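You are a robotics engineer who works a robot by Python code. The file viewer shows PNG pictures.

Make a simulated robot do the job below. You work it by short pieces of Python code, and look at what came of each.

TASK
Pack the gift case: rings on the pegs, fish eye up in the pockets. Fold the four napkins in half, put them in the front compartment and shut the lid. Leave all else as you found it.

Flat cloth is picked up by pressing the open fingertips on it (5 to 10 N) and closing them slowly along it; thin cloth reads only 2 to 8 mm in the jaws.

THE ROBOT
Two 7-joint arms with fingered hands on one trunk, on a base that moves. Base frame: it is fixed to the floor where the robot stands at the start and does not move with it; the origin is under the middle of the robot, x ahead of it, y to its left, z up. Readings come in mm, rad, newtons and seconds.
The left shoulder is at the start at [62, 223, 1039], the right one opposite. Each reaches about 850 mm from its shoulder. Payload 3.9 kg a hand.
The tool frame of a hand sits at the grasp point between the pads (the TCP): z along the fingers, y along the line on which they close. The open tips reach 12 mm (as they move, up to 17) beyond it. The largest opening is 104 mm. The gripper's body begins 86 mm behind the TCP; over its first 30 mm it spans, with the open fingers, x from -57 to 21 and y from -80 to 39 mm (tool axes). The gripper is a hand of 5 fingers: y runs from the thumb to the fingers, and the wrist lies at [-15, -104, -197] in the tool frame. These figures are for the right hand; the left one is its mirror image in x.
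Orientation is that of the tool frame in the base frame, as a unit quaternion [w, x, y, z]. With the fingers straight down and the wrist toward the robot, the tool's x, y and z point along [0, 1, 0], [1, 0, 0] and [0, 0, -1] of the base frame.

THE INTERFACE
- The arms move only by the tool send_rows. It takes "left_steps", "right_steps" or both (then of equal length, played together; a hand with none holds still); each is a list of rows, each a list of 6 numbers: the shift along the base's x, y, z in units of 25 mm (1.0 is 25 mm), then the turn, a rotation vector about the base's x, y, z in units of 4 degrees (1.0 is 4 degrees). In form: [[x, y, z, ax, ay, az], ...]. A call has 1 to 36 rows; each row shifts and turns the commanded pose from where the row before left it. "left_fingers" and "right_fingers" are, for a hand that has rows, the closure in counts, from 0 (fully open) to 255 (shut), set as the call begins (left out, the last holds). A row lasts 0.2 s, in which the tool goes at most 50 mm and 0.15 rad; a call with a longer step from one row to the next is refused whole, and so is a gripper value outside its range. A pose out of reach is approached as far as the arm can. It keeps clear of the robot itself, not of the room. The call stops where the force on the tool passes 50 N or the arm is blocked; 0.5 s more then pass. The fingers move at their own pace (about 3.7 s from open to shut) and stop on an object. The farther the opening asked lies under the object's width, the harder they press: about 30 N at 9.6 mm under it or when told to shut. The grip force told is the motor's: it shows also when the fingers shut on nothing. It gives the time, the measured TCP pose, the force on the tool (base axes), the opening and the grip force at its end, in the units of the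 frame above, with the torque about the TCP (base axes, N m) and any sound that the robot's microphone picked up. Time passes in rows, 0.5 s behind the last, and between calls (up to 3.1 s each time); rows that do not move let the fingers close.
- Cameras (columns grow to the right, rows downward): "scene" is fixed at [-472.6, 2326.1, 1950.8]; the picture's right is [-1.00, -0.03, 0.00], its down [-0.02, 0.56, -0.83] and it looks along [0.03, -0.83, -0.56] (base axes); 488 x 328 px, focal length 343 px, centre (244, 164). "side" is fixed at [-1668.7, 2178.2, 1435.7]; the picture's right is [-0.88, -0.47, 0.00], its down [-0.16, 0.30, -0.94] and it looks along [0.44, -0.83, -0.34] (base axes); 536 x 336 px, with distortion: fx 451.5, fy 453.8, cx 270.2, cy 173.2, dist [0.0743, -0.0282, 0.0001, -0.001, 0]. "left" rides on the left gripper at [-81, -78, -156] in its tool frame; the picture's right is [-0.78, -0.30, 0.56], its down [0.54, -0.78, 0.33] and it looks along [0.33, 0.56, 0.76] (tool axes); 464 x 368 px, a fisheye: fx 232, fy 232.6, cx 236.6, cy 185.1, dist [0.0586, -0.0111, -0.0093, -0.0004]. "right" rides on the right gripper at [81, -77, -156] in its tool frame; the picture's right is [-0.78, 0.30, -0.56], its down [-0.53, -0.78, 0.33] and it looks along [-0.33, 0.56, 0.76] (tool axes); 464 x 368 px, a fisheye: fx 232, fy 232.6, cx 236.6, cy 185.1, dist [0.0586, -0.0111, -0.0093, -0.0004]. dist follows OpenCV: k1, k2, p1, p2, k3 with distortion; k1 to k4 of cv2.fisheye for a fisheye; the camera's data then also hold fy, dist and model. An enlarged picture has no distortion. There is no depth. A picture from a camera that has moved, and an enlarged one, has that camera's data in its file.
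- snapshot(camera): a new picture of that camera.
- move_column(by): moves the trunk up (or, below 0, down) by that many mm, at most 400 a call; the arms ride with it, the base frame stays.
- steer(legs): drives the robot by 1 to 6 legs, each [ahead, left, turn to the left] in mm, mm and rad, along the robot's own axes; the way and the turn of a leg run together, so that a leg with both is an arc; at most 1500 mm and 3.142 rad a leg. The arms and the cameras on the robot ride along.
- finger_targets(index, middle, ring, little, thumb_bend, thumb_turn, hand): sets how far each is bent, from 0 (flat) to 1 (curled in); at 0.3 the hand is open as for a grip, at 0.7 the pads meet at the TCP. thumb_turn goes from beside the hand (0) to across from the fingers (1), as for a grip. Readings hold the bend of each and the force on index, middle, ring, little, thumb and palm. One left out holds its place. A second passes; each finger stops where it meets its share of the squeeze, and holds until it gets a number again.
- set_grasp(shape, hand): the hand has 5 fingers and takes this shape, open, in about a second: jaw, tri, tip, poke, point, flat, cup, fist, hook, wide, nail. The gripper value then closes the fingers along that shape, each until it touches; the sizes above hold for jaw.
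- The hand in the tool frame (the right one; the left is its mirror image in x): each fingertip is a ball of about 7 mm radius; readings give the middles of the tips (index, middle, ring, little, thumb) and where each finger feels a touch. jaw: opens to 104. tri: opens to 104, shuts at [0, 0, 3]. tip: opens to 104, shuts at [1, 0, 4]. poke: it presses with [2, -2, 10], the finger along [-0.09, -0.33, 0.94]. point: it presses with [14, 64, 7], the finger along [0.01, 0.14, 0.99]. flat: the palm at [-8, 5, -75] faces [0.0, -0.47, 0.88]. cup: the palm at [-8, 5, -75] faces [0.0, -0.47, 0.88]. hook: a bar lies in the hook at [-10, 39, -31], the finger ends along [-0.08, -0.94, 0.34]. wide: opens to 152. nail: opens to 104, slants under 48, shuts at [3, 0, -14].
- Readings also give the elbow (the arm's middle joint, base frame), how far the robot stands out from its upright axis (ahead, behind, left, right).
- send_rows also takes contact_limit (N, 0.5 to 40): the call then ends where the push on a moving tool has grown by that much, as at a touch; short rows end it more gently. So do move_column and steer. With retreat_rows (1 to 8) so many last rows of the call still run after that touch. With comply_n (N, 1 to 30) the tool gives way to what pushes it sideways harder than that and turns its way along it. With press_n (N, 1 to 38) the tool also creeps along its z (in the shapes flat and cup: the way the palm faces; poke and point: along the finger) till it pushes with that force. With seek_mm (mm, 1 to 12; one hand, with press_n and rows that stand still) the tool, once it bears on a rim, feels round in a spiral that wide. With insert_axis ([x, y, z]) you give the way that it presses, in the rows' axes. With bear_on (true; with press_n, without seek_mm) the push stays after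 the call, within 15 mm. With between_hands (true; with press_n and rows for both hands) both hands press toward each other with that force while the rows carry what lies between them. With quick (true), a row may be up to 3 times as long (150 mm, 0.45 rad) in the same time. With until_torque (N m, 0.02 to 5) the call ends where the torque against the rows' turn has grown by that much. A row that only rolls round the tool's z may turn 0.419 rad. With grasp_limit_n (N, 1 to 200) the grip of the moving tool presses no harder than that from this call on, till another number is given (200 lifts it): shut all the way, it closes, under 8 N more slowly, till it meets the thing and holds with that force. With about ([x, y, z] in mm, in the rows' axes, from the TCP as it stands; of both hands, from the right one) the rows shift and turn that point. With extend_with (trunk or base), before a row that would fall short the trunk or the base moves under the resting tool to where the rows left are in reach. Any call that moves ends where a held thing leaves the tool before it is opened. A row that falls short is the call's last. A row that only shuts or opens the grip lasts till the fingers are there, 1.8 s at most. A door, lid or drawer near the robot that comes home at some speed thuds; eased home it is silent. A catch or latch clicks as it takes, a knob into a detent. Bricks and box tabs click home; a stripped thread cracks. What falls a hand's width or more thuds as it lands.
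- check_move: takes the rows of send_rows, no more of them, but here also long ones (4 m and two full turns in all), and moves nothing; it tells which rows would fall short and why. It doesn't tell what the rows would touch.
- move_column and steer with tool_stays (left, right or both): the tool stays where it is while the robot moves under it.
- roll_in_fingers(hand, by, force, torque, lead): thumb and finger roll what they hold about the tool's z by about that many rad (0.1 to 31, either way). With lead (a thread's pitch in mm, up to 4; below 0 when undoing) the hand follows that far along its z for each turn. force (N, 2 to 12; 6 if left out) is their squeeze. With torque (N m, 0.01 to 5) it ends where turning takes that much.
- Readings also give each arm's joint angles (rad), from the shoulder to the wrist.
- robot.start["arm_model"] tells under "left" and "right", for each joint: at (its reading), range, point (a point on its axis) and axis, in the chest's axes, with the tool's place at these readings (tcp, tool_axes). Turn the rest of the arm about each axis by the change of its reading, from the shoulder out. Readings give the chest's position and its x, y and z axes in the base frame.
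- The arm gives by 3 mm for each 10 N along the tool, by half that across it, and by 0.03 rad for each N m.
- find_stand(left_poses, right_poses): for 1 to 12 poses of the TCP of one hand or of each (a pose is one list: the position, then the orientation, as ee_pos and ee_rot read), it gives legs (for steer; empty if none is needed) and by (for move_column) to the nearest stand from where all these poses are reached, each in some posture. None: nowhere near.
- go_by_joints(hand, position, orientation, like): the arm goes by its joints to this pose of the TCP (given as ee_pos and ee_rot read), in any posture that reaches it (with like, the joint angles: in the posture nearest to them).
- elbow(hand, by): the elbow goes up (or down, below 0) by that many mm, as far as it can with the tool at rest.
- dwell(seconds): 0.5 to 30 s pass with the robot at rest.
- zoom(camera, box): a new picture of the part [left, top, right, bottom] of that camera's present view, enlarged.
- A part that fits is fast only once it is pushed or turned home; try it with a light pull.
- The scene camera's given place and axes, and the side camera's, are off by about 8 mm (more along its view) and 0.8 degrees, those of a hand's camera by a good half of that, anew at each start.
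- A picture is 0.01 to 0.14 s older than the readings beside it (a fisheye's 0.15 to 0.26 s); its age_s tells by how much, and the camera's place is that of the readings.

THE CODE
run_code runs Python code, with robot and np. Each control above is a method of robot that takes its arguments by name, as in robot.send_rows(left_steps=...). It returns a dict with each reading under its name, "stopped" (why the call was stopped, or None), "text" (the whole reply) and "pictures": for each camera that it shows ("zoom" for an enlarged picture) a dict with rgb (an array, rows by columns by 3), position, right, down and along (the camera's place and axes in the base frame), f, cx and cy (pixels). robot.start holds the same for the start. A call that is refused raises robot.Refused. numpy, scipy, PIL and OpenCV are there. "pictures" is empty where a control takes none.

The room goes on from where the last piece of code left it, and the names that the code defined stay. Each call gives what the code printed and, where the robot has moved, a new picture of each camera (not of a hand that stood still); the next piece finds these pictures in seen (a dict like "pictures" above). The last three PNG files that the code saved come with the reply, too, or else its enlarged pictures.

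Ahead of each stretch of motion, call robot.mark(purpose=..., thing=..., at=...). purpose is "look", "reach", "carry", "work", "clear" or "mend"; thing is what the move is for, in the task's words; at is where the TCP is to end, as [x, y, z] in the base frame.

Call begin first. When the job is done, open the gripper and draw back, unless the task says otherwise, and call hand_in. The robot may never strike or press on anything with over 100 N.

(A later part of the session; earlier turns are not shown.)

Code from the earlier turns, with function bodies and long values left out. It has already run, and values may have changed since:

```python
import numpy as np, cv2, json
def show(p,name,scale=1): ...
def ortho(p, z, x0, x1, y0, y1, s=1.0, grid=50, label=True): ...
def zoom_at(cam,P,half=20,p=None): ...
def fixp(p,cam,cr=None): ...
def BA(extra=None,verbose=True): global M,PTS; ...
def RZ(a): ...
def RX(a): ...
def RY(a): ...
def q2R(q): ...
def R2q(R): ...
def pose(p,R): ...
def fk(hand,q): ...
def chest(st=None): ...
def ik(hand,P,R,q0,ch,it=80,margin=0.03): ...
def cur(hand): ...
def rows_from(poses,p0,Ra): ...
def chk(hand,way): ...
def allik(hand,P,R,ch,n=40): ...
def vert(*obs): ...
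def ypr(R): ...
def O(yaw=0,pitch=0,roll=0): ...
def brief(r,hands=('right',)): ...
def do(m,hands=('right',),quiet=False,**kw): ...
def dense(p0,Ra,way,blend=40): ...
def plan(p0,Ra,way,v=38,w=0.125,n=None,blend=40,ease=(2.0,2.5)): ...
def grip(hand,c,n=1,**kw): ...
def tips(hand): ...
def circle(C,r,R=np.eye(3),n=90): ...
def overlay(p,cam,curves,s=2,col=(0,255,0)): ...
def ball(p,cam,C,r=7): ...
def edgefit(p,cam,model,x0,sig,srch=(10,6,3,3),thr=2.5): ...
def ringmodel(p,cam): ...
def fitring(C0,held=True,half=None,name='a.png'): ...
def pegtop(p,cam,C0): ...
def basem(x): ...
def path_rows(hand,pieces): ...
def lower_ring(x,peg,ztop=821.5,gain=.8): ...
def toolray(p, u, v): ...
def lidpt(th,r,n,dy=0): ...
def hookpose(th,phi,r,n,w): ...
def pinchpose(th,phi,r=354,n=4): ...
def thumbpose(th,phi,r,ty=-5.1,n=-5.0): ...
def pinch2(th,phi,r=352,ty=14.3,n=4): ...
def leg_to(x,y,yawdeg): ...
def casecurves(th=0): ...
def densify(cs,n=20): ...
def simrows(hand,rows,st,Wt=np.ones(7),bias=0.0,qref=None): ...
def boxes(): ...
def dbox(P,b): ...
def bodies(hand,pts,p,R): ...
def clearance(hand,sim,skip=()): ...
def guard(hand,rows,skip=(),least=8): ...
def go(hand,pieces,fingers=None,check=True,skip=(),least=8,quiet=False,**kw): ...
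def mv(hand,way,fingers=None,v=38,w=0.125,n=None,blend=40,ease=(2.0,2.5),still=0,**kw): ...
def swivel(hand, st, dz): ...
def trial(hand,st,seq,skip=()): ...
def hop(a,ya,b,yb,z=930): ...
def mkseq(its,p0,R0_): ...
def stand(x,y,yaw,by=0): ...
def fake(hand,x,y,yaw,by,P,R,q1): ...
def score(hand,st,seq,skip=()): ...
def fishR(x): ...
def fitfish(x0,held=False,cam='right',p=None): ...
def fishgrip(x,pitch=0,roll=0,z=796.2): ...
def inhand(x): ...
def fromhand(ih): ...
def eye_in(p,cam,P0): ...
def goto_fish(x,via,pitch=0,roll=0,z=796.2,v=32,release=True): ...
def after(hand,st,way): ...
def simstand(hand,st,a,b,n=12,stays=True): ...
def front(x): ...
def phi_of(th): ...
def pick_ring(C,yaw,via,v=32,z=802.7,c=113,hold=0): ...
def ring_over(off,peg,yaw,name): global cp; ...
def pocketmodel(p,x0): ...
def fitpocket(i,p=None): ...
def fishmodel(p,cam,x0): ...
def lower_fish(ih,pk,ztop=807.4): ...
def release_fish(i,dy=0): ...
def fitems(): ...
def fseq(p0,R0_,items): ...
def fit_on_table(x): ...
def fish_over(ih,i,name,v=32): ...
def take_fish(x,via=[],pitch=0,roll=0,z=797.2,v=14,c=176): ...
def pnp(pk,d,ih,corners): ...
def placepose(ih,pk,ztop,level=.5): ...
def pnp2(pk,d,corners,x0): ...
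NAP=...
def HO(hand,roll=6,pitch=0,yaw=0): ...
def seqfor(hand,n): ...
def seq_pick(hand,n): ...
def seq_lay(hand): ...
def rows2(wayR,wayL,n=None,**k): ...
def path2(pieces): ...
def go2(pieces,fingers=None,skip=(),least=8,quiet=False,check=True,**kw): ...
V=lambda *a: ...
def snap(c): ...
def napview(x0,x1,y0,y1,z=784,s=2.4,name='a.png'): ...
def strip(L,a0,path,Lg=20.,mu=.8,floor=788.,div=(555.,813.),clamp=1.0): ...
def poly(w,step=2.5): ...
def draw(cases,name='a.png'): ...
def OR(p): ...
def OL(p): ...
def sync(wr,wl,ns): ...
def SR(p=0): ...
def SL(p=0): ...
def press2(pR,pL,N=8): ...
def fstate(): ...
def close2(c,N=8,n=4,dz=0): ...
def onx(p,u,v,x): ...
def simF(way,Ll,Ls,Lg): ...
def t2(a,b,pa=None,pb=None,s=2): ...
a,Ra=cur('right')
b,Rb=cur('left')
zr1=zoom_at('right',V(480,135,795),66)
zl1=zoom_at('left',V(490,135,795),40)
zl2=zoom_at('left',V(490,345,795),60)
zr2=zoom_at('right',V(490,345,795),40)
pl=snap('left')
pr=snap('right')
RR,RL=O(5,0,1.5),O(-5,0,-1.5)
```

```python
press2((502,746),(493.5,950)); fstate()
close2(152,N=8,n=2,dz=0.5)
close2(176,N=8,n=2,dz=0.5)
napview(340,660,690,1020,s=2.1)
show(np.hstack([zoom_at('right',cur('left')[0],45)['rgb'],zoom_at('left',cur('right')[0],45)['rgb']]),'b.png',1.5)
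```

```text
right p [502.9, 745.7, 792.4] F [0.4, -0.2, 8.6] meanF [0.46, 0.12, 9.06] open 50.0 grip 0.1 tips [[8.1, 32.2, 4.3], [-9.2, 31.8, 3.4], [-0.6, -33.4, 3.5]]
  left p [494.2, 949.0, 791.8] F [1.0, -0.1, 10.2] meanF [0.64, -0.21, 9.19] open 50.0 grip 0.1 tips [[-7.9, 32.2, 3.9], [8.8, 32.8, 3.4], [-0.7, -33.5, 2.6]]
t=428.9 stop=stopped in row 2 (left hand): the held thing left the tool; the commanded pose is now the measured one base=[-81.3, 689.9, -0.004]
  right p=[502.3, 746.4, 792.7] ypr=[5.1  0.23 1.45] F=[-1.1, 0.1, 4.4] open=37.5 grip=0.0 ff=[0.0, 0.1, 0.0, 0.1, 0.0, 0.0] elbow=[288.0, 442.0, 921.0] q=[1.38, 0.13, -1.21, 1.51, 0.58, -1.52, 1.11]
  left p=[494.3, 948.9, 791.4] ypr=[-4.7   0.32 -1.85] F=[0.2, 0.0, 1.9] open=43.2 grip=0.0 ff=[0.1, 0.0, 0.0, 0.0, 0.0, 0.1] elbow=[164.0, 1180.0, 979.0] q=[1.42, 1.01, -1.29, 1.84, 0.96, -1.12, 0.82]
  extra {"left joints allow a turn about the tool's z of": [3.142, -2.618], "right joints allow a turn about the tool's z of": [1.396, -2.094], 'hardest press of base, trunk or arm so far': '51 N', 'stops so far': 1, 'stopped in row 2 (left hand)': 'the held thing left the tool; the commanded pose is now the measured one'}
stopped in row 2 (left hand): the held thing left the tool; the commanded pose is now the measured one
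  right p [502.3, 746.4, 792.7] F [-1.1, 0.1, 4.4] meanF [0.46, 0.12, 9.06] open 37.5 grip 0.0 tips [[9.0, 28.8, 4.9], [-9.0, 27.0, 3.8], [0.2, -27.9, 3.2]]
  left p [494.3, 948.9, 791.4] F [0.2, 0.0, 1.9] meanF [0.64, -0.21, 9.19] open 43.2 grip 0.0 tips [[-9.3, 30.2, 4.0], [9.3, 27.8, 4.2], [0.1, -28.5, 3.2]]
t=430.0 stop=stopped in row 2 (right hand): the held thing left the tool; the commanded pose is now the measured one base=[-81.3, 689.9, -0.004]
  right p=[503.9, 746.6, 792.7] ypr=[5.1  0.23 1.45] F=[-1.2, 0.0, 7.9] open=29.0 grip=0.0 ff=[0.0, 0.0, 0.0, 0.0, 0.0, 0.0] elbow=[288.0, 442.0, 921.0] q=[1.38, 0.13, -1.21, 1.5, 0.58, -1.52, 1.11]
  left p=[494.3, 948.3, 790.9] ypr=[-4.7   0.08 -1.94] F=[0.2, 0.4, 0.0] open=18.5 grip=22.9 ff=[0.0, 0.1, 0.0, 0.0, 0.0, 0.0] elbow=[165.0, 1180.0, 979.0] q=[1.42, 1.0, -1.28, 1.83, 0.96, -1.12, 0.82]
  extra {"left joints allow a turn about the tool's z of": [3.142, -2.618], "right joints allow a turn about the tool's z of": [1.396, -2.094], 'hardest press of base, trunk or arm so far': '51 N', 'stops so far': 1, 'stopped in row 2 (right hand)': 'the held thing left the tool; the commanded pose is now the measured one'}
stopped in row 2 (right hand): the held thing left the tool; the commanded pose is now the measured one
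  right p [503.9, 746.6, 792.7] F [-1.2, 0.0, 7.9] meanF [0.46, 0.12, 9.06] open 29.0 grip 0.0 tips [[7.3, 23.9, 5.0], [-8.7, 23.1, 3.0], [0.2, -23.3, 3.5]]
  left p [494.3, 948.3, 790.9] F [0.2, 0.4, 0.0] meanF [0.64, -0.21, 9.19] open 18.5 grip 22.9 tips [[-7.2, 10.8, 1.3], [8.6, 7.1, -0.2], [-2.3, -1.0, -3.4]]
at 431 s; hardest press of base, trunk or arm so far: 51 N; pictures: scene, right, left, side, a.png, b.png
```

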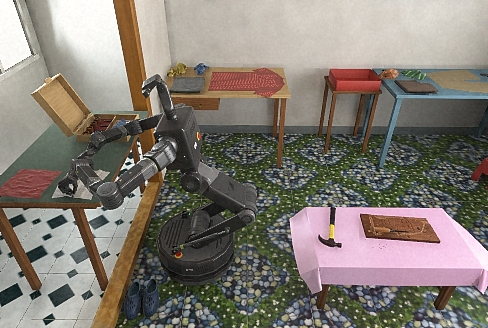

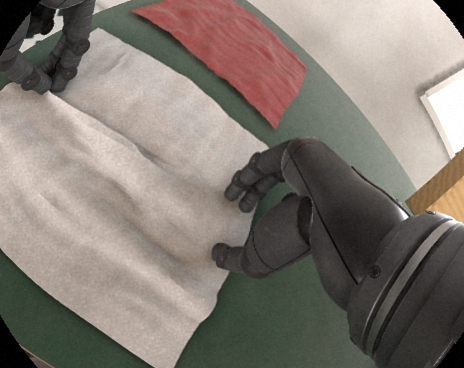

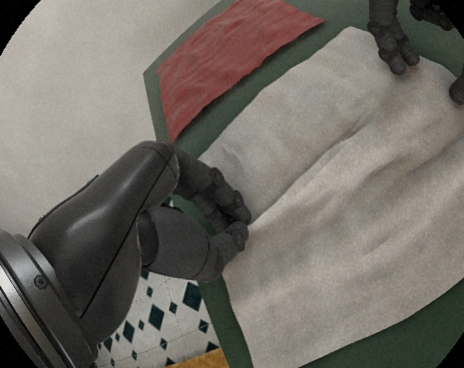

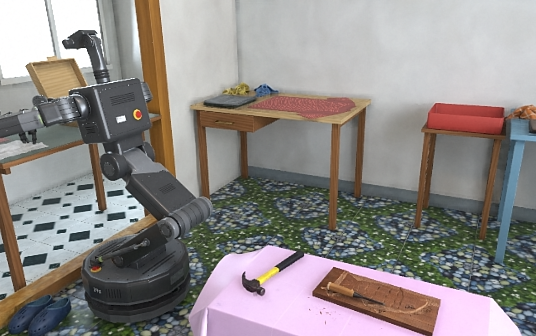

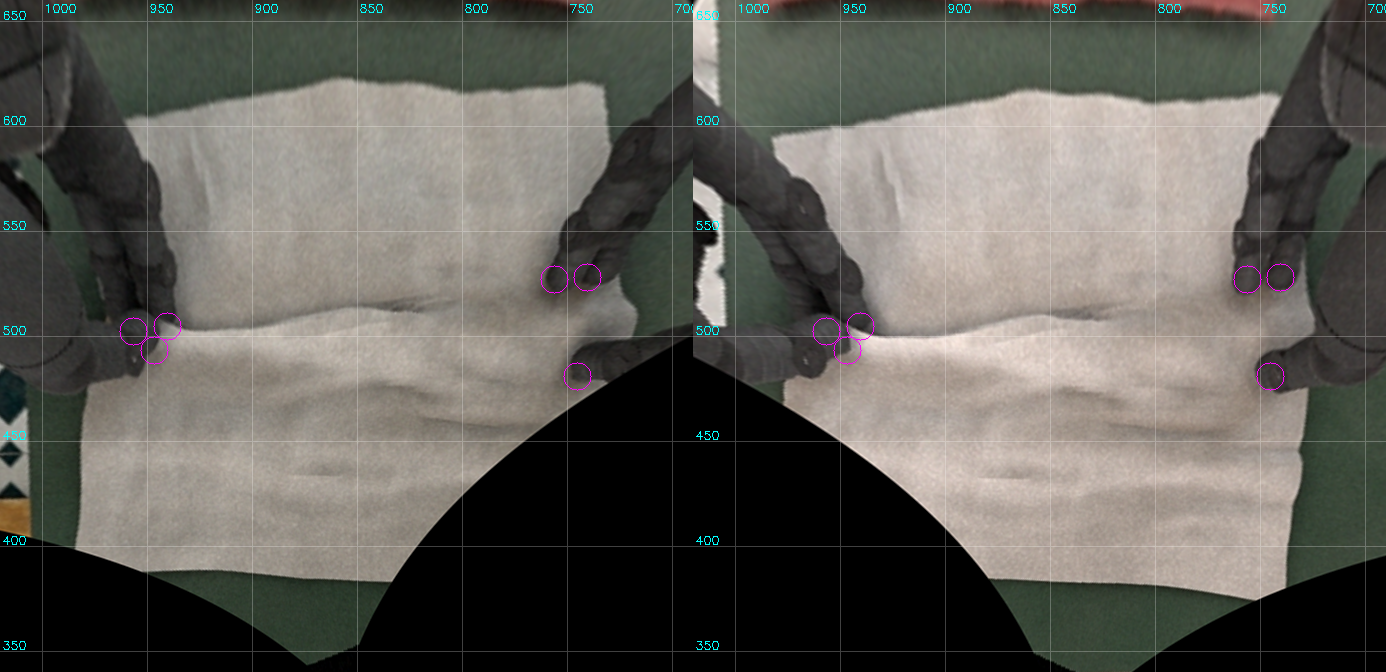

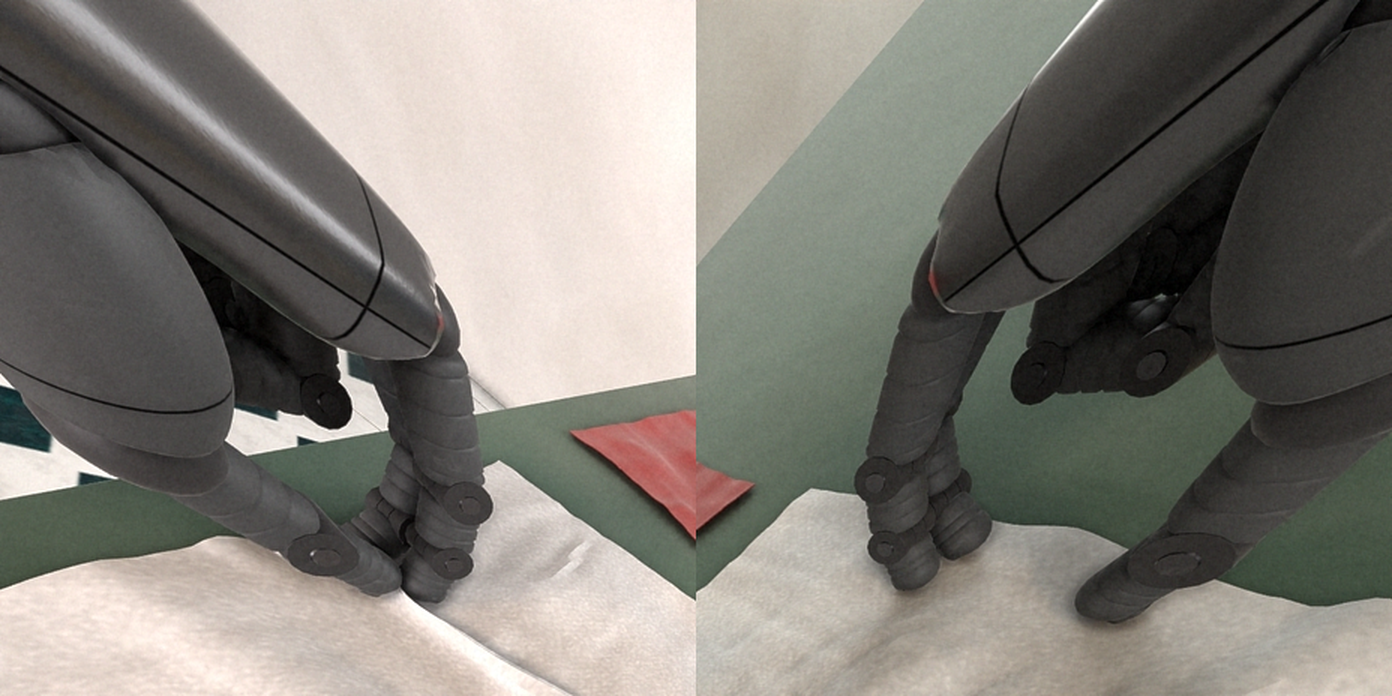

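```python
a,Ra=cur('right')
try: go('right',[('hold',2)],press_n=9,insert_axis=[0,0,-1],check=False,quiet=True)
except RuntimeError as e: print(e)
close2(255,N=8,n=4,dz=1.5)
napview(340,660,690,1020,s=2.1)
show(np.hstack([zoom_at('right',cur('left')[0],30)['rgb'],zoom_at('left',cur('right')[0],30)['rgb']]),'b.png',1.5)
show(zoom_at('scene',V(495,900,790),18),'c.png',2)
```

```text
right p [503.5, 747.0, 790.4] F [0.3, 0.2, 10.2] meanF [0.29, 0.16, 8.11] open 0.0 grip 29.9 tips [[8.7, -2.6, 2.1], [-10.0, -2.1, 0.5], [0.3, -3.8, 0.7]]
  left p [495.5, 947.4, 788.8] F [1.1, -0.5, 9.3] meanF [0.69, 0.49, 0.5] open 0.0 grip 29.9 tips [[-7.2, -5.0, 2.9], [12.1, 3.4, 0.2], [2.0, 1.5, -1.9]]
at 436 s; hardest press of base, trunk or arm so far: 51 N; pictures: scene, right, left, side, a.png, b.png, c.png
```

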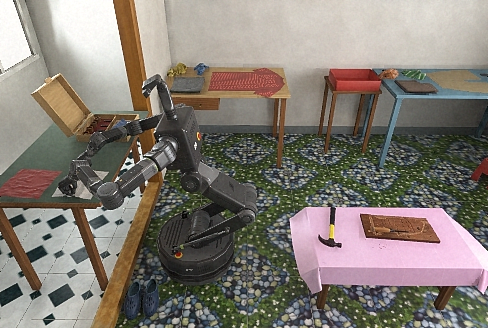

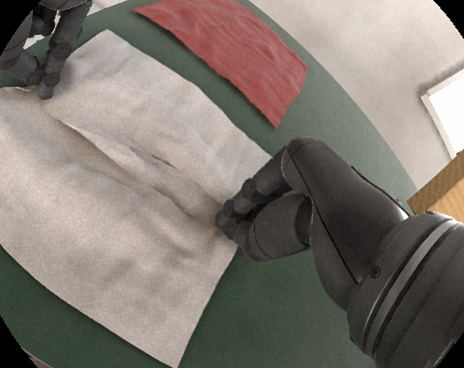

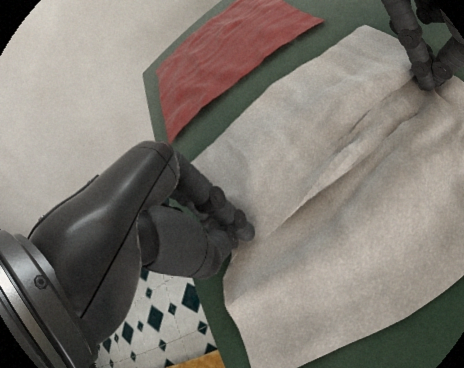

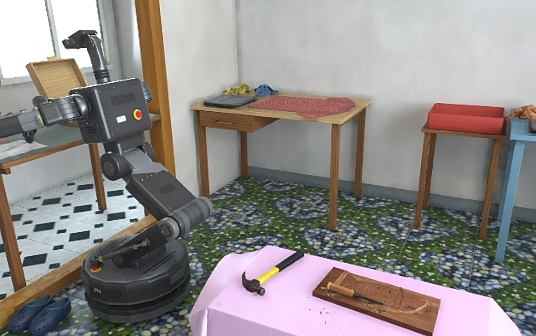

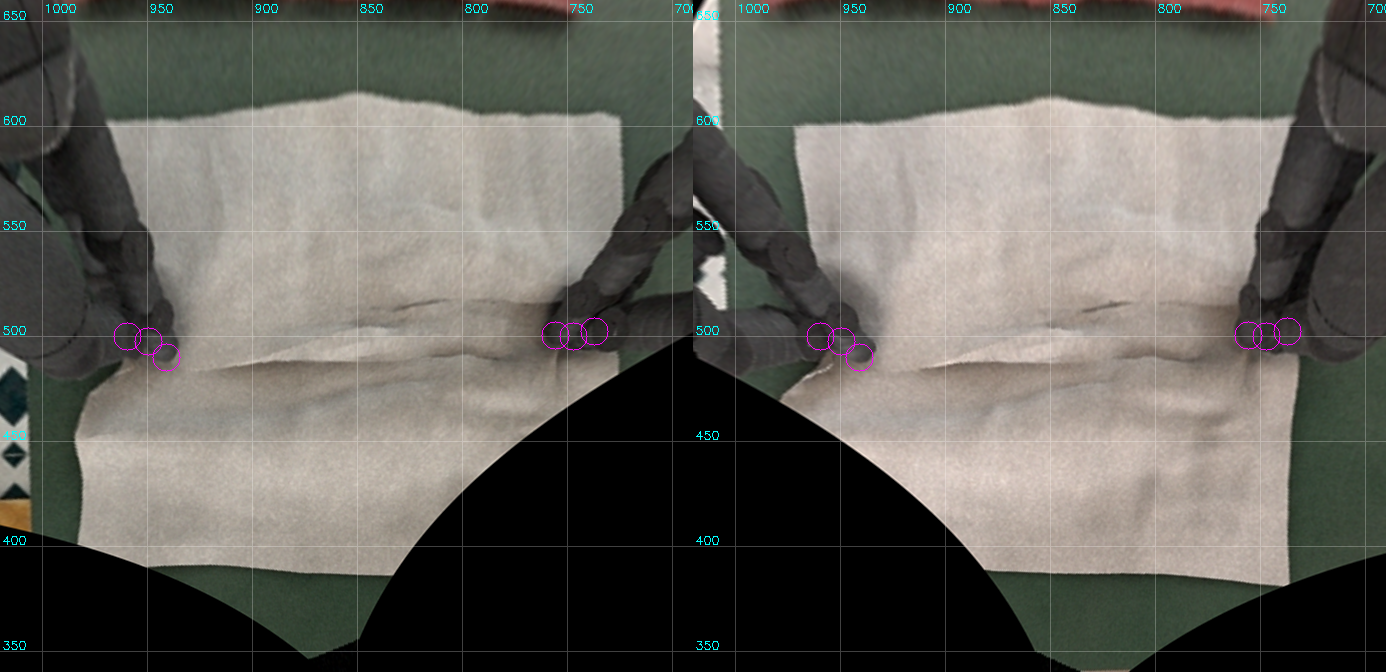

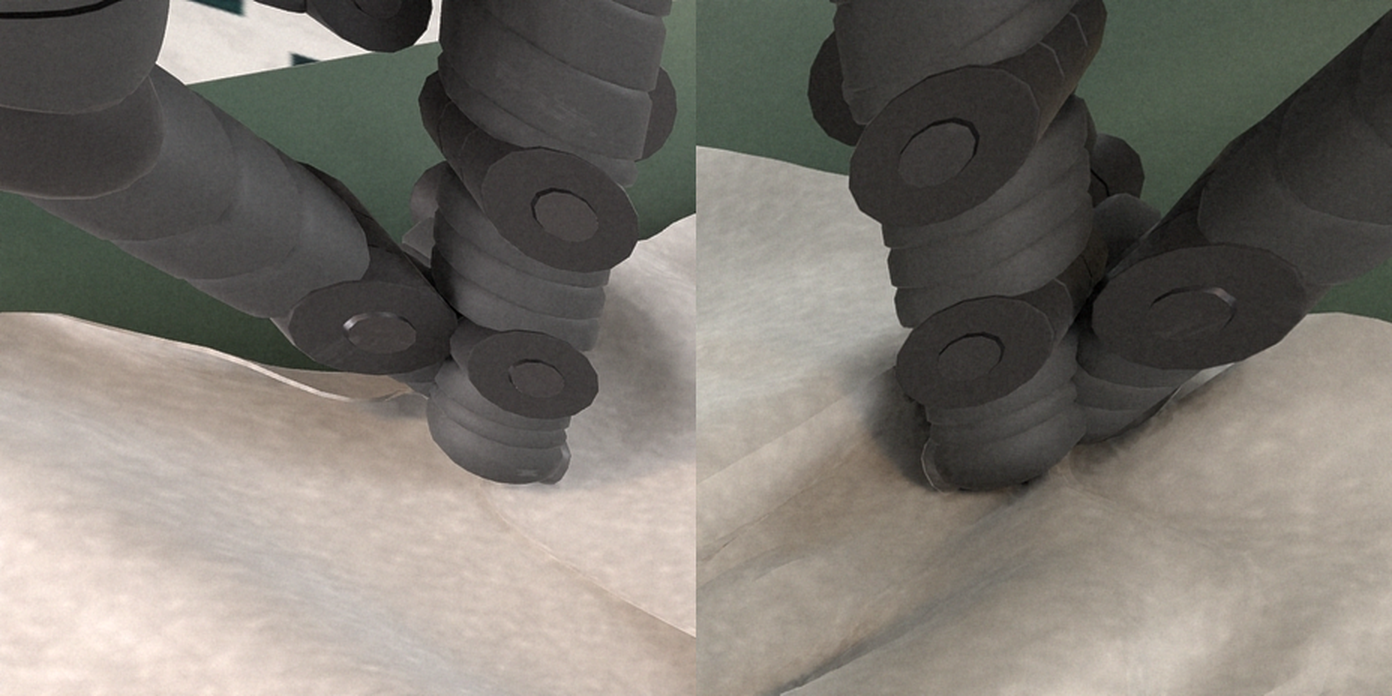

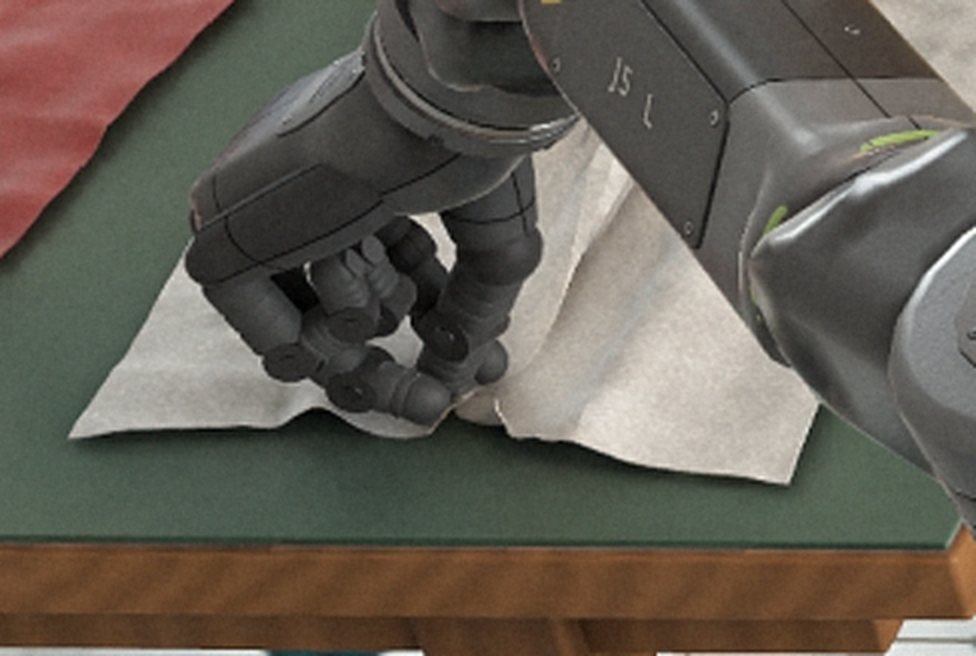

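```python
robot.mark(purpose='mend',thing='white napkin',at=[495.,747.,812.])
a,Ra=cur('right'); b,Rb=cur('left')
try: r=go2([([(a+[0,0,24],Ra)],[(b+[0,0,26],Rb)],dict(v=8,ease=(2,1)))],check=False,quiet=True)
except RuntimeError as e: print(e)
fstate()
napview(340,660,690,1020,s=2.1)
show(zoom_at('side',V(495,850,800),18),'b.png',2)
show(zoom_at('scene',V(495,900,790),18),'c.png',2)
```

```text
t=437.6 stop=stopped in row 5 (left hand): the held thing left the tool; the commanded pose is now the measured one base=[-81.3, 689.9, -0.004]
  right p=[502.8, 746.7, 808.5] ypr=[5.1  0.14 1.37] F=[-0.2, 0.1, 0.4] open=0.0 grip=30.2 ff=[0.1, 0.0, 0.0, 0.0, 0.0, 0.0] elbow=[291.0, 444.0, 928.0] q=[1.4, 0.13, -1.19, 1.52, 0.6, -1.55, 1.1]
  left p=[494.4, 949.0, 808.4] ypr=[-4.7   0.32 -1.85] F=[0.6, 0.5, 0.0] open=0.0 grip=30.0 ff=[0.1, 0.0, 0.1, 0.1, 0.0, 0.0] elbow=[165.0, 1181.0, 984.0] q=[1.44, 1.01, -1.26, 1.84, 0.99, -1.15, 0.81]
  extra {"left joints allow a turn about the tool's z of": [3.142, -2.618], "right joints allow a turn about the tool's z of": [1.396, -2.094], 'hardest press of base, trunk or arm so far': '51 N', 'stops so far': 1, 'stopped in row 5 (left hand)': 'the held thing left the tool; the commanded pose is now the measured one'}
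stopped in row 5 (left hand): the held thing left the tool; the commanded pose is now the measured one
  right p [502.8, 746.7, 808.5] F [-0.2, 0.1, 0.4] meanF [0.29, 0.16, 8.11] open 0.0 grip 30.2 tips [[9.0, -1.7, 1.7], [-10.4, -3.6, 0.0], [0.3, -3.8, 0.7]]
  left p [494.4, 949.0, 808.4] F [0.6, 0.5, 0.0] meanF [0.69, 0.49, 0.5] open 0.0 grip 30.0 tips [[-7.1, -3.9, 2.2], [12.1, 3.4, 0.2], [2.4, 1.8, -1.8]]
at 438 s; hardest press of base, trunk or arm so far: 51 N; pictures: scene, right, left, side, a.png, b.png, c.png
```

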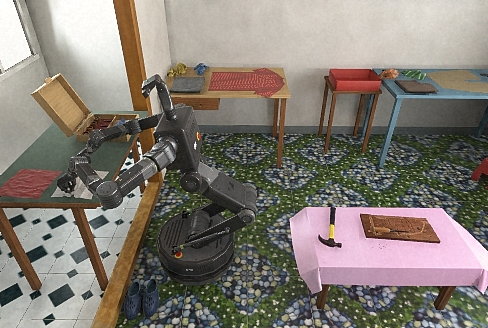

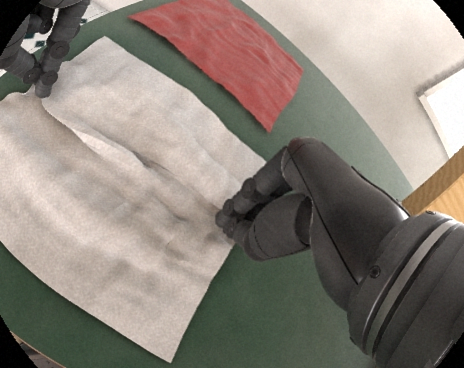

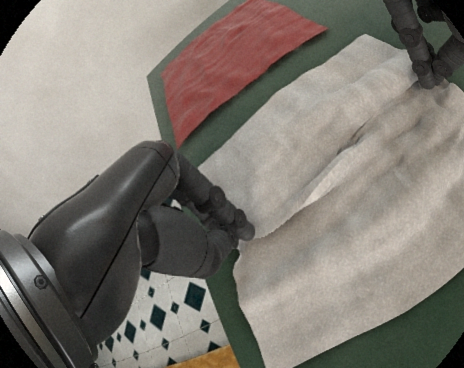

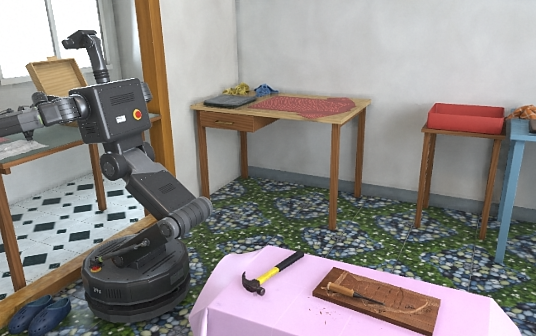

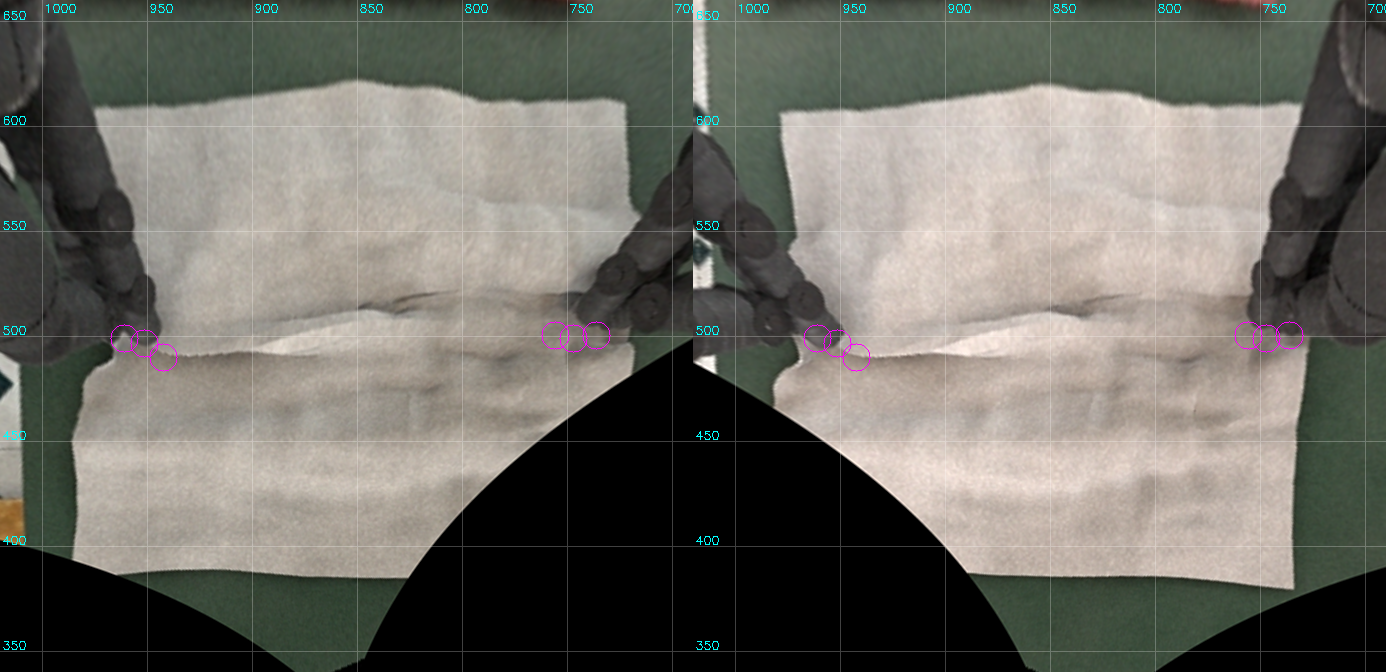

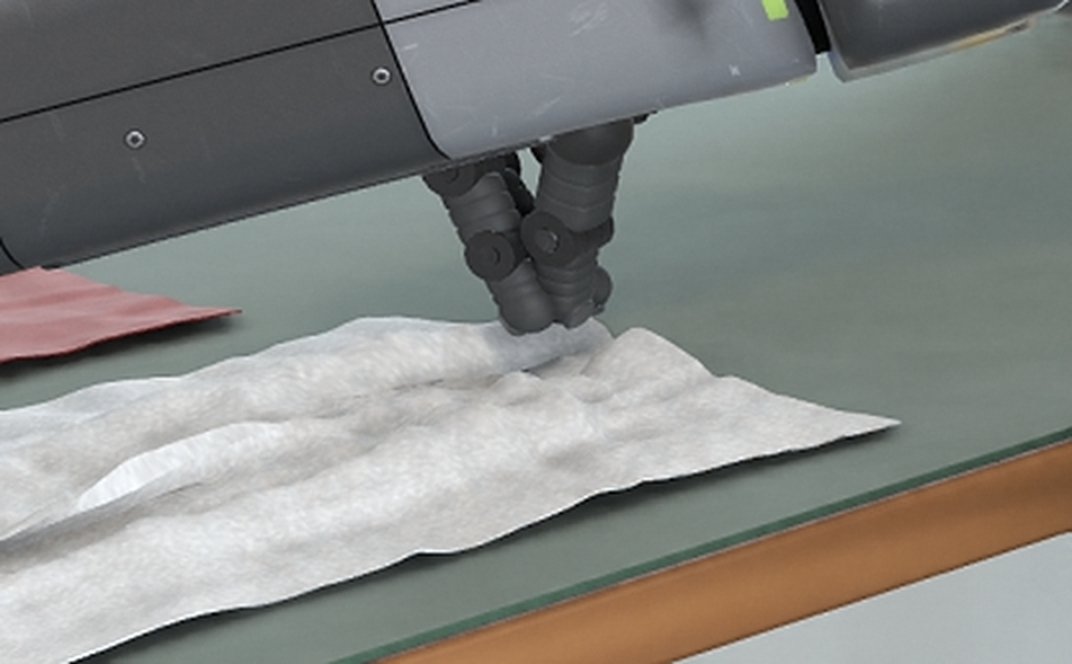

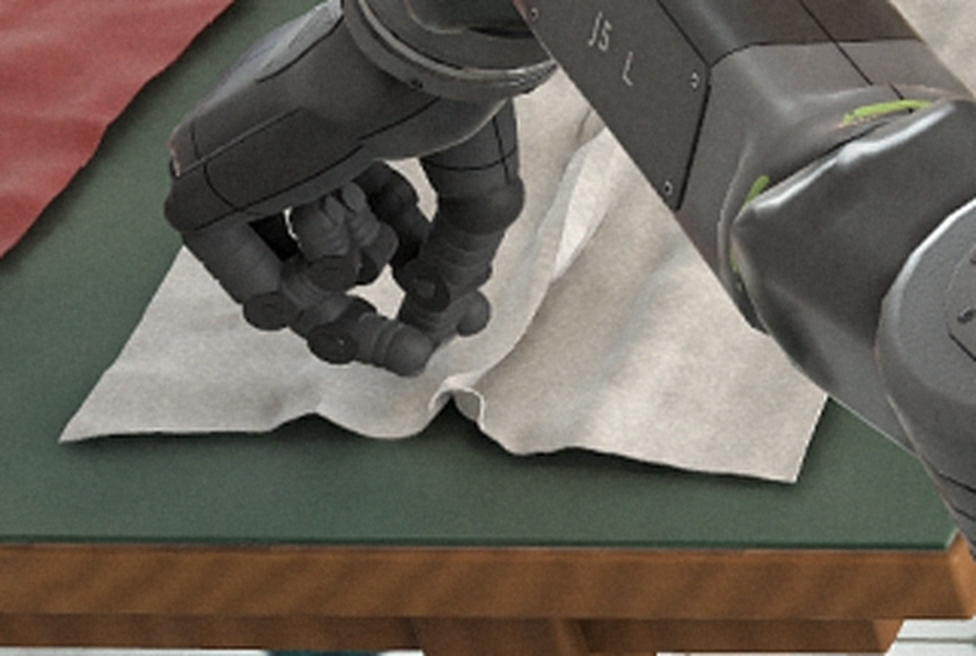

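```python
r=go2([([(V(496,749,810),RR)],[(V(496,949,810),RL)],dict(n=3,ease=(1,1))),('hold',5),([(V(496,749,802),RR)],[(V(496,949,802),RL)],dict(n=4,ease=(1,1)))],fingers=72,quiet=True,check=False)
press2((496,749),(496,949)); fstate()
close2(172,N=8,n=5,dz=1.5)
napview(340,660,690,1020,s=2.1)
show(np.hstack([zoom_at('right',cur('left')[0],35)['rgb'],zoom_at('left',cur('right')[0],35)['rgb']]),'b.png',1.5)
show(zoom_at('scene',V(495,900,790),18),'c.png',2)
```

```text
right p [496.8, 749.5, 792.0] F [0.6, 0.1, 7.4] meanF [0.0, -0.25, 8.02] open 69.5 grip 1.9 tips [[8.4, 39.0, 3.7], [-8.3, 43.0, 2.7], [-0.2, -44.7, 3.0]]
  left p [497.2, 948.4, 791.2] F [0.0, 0.9, 8.1] meanF [0.12, 1.6, 8.35] open 74.5 grip 0.1 tips [[-9.2, 44.8, 4.2], [8.1, 44.2, 2.4], [0.0, -45.2, 3.0]]
  right p [498.1, 748.8, 791.9] F [2.5, -0.8, 9.1] meanF [0.0, -0.25, 8.02] open 13.2 grip 0.4 tips [[9.6, 13.3, 3.8], [-8.6, 9.9, 1.7], [1.1, -11.0, 1.3]]
  left p [498.9, 948.0, 790.5] F [3.8, 0.9, 9.6] meanF [0.12, 1.6, 8.35] open 14.5 grip 1.8 tips [[-8.5, 7.0, 2.9], [8.8, 16.0, 3.6], [-0.9, -12.0, 2.1]]
at 445 s; hardest press of base, trunk or arm so far: 51 N; pictures: scene, right, left, side, a.png, b.png, c.png
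```

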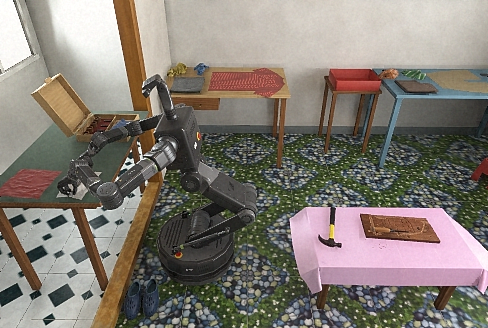

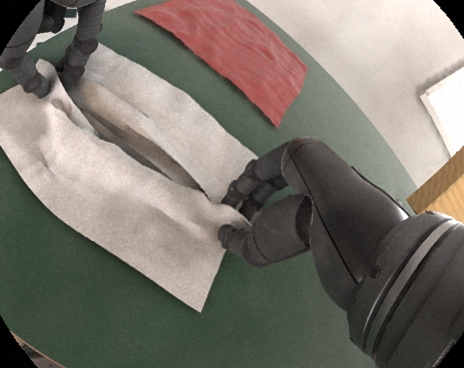

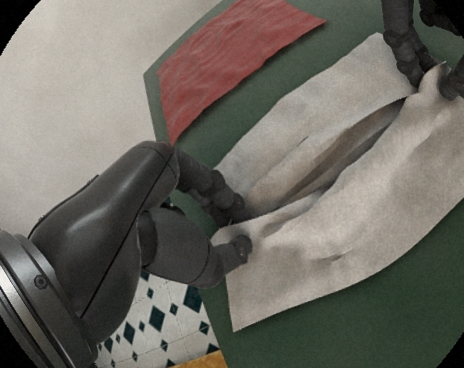

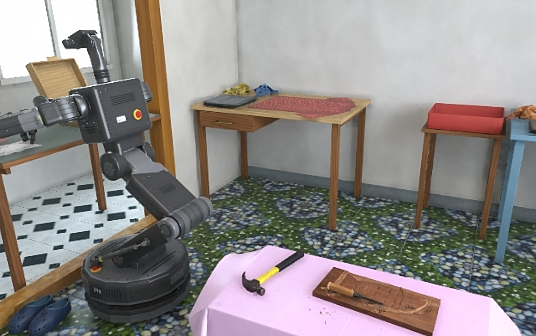

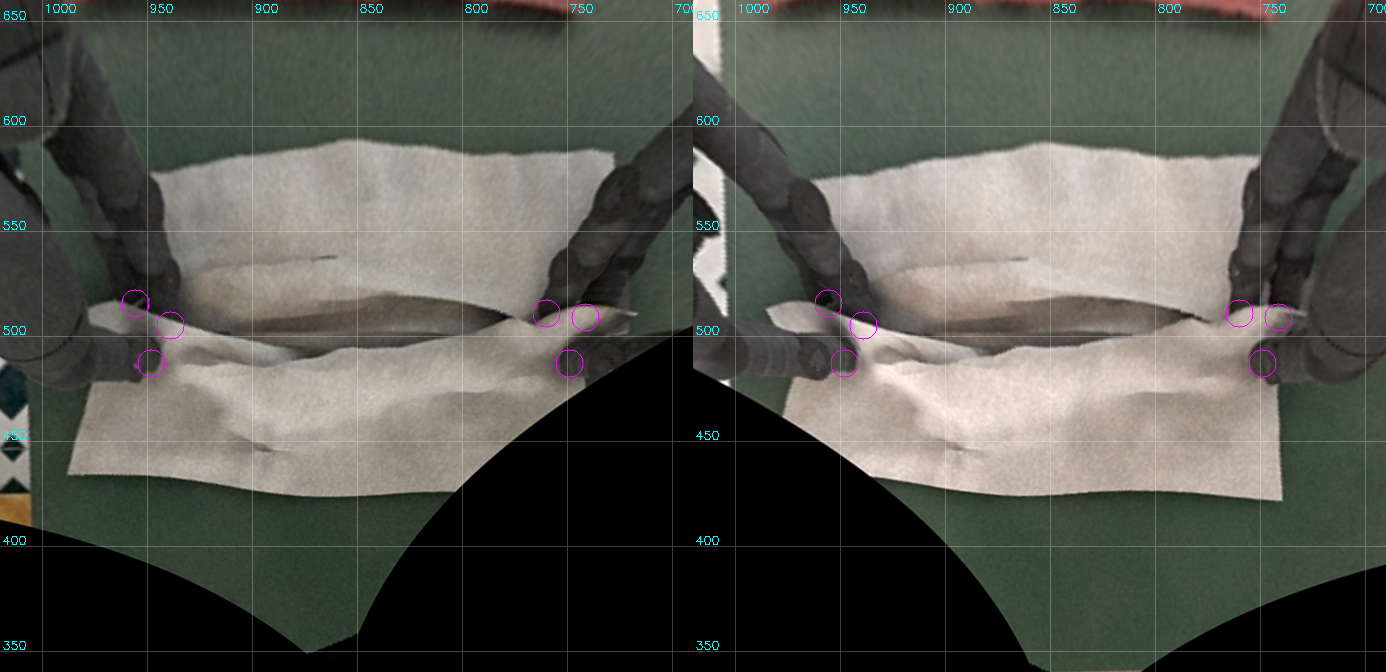

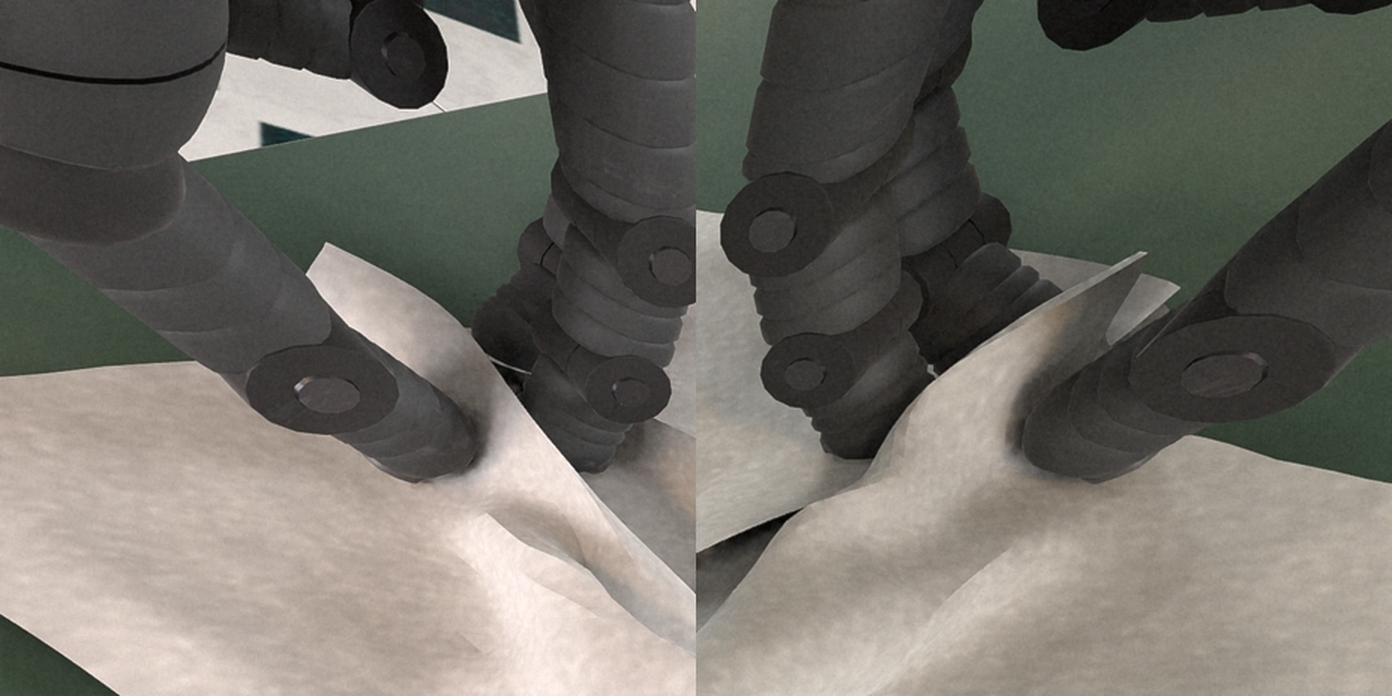

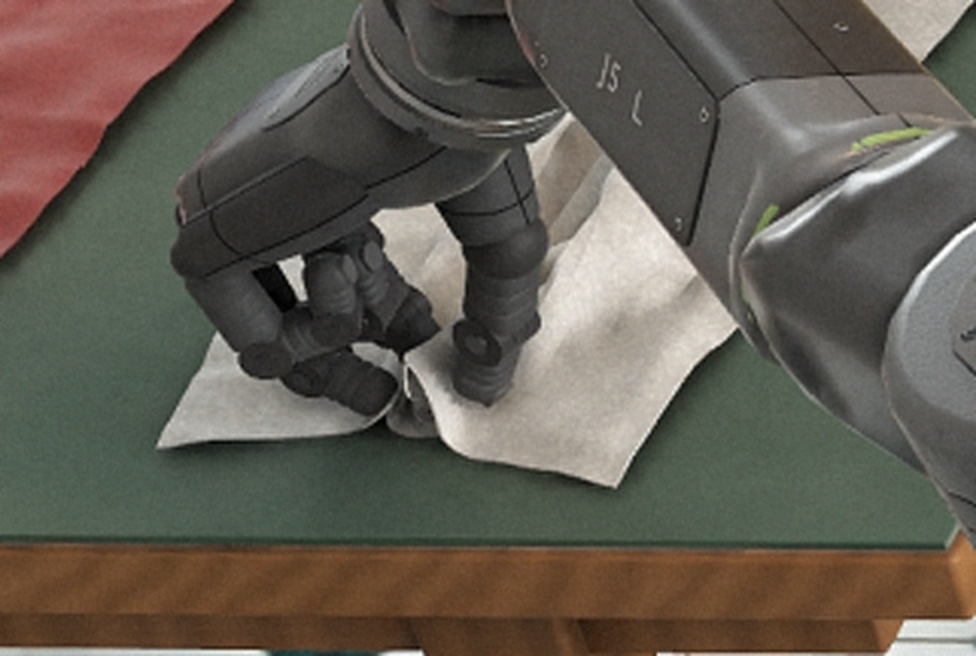

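```python
try:
    go2([('hold',3)],press_n=3,insert_axis=[0,0,-1],check=False,quiet=True)
    go2([('hold',3)],fingers=255,press_n=3,insert_axis=[0,0,-1],grasp_limit_n=12,check=False,quiet=True)
except RuntimeError as e: print(e)
fstate()
robot.mark(purpose='work',thing='white napkin',at=[505.,730.,950.])
try:
    r=go2([([(V(498,749,870),RR,40),(V(505,720,955),RR)],[(V(499,949,870),RL,40),(V(505,920,955),RL)],dict(v=24,ease=(4,2.5)))])
except RuntimeError as e: print(e)
fstate()
zs=zoom_at('side',V(505,830,890),26); zc=zoom_at('scene',V(505,860,900),26)
show(zs,'c.png',2); show(zc,'b.png',2)
show(np.hstack([zoom_at('right',cur('left')[0]-[0,0,15],45)['rgb'],zoom_at('left',cur('right')[0]-[0,0,15],45)['rgb']]),'a.png',1.5)
```

```text
right p [496.3, 749.3, 791.6] F [1.1, 0.3, 3.1] meanF [0.64, 0.41, 2.24] open 9.0 grip 11.9 tips [[7.2, 7.9, 3.2], [-8.3, 6.6, 2.0], [1.1, -5.7, 0.6]]
  left p [496.9, 948.0, 791.4] F [2.1, -0.3, 3.1] meanF [2.01, -0.46, 3.16] open 6.5 grip 12.0 tips [[-8.7, 5.3, 4.1], [8.8, 11.1, 2.2], [0.9, -6.0, 1.7]]
  clear: [(67, 'elbow', 'case', 0), (72, 'palm', 'table', 0), (79, 'elbow', 'table', 0)] elbow-> [ 310.  443. 1004.]
  clear: [(72, 'palm', 'table', 0), (119, 'wrist', 'table', 0), (154, 'cam', 'table', 0)] elbow-> [ 209. 1152. 1037.]
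  cam gap 60 rows 11
t=450.1 stop=None base=[-81.3, 689.9, -0.004]
  right p=[504.5, 720.5, 954.1] ypr=[ 4.95 -0.11  1.3 ] F=[-0.3, 0.2, 0.4] open=4.2 grip=12.1 ff=[0.0, 0.0, 0.0, 0.0, 0.0, 0.1] elbow=[308.0, 430.0, 1028.0] q=[1.7, 0.17, -1.13, 1.51, 0.88, -1.7, 1.05]
  left p=[504.6, 920.8, 953.3] ypr=[-4.78 -0.18 -1.55] F=[0.5, 0.6, -0.3] open=1.5 grip=12.1 ff=[0.1, 0.1, 0.1, 0.0, 0.0, 0.0] elbow=[207.0, 1152.0, 1038.0] q=[1.72, 0.87, -1.16, 1.75, 1.19, -1.47, 0.75]
  extra {"left joints allow a turn about the tool's z of": [2.094, -2.443], "right joints allow a turn about the tool's z of": [1.396, -2.094], 'hardest press of base, trunk or arm so far': '51 N', 'stops so far': 1}
  right p [504.5, 720.5, 954.1] F [-0.3, 0.2, 0.4] meanF [0.64, 0.41, 2.24] open 4.2 grip 12.1 tips [[8.4, 7.4, 4.2], [-8.6, 6.1, 3.1], [1.3, -5.7, 0.4]]
  left p [504.6, 920.8, 953.3] F [0.5, 0.6, -0.3] meanF [2.01, -0.46, 3.16] open 1.5 grip 12.1 tips [[-9.0, 2.5, 3.9], [8.9, 8.0, 1.8], [2.3, -5.7, 1.4]]
at 451 s; hardest press of base, trunk or arm so far: 51 N; pictures: scene, right, left, side, c.png, b.png, a.png
```

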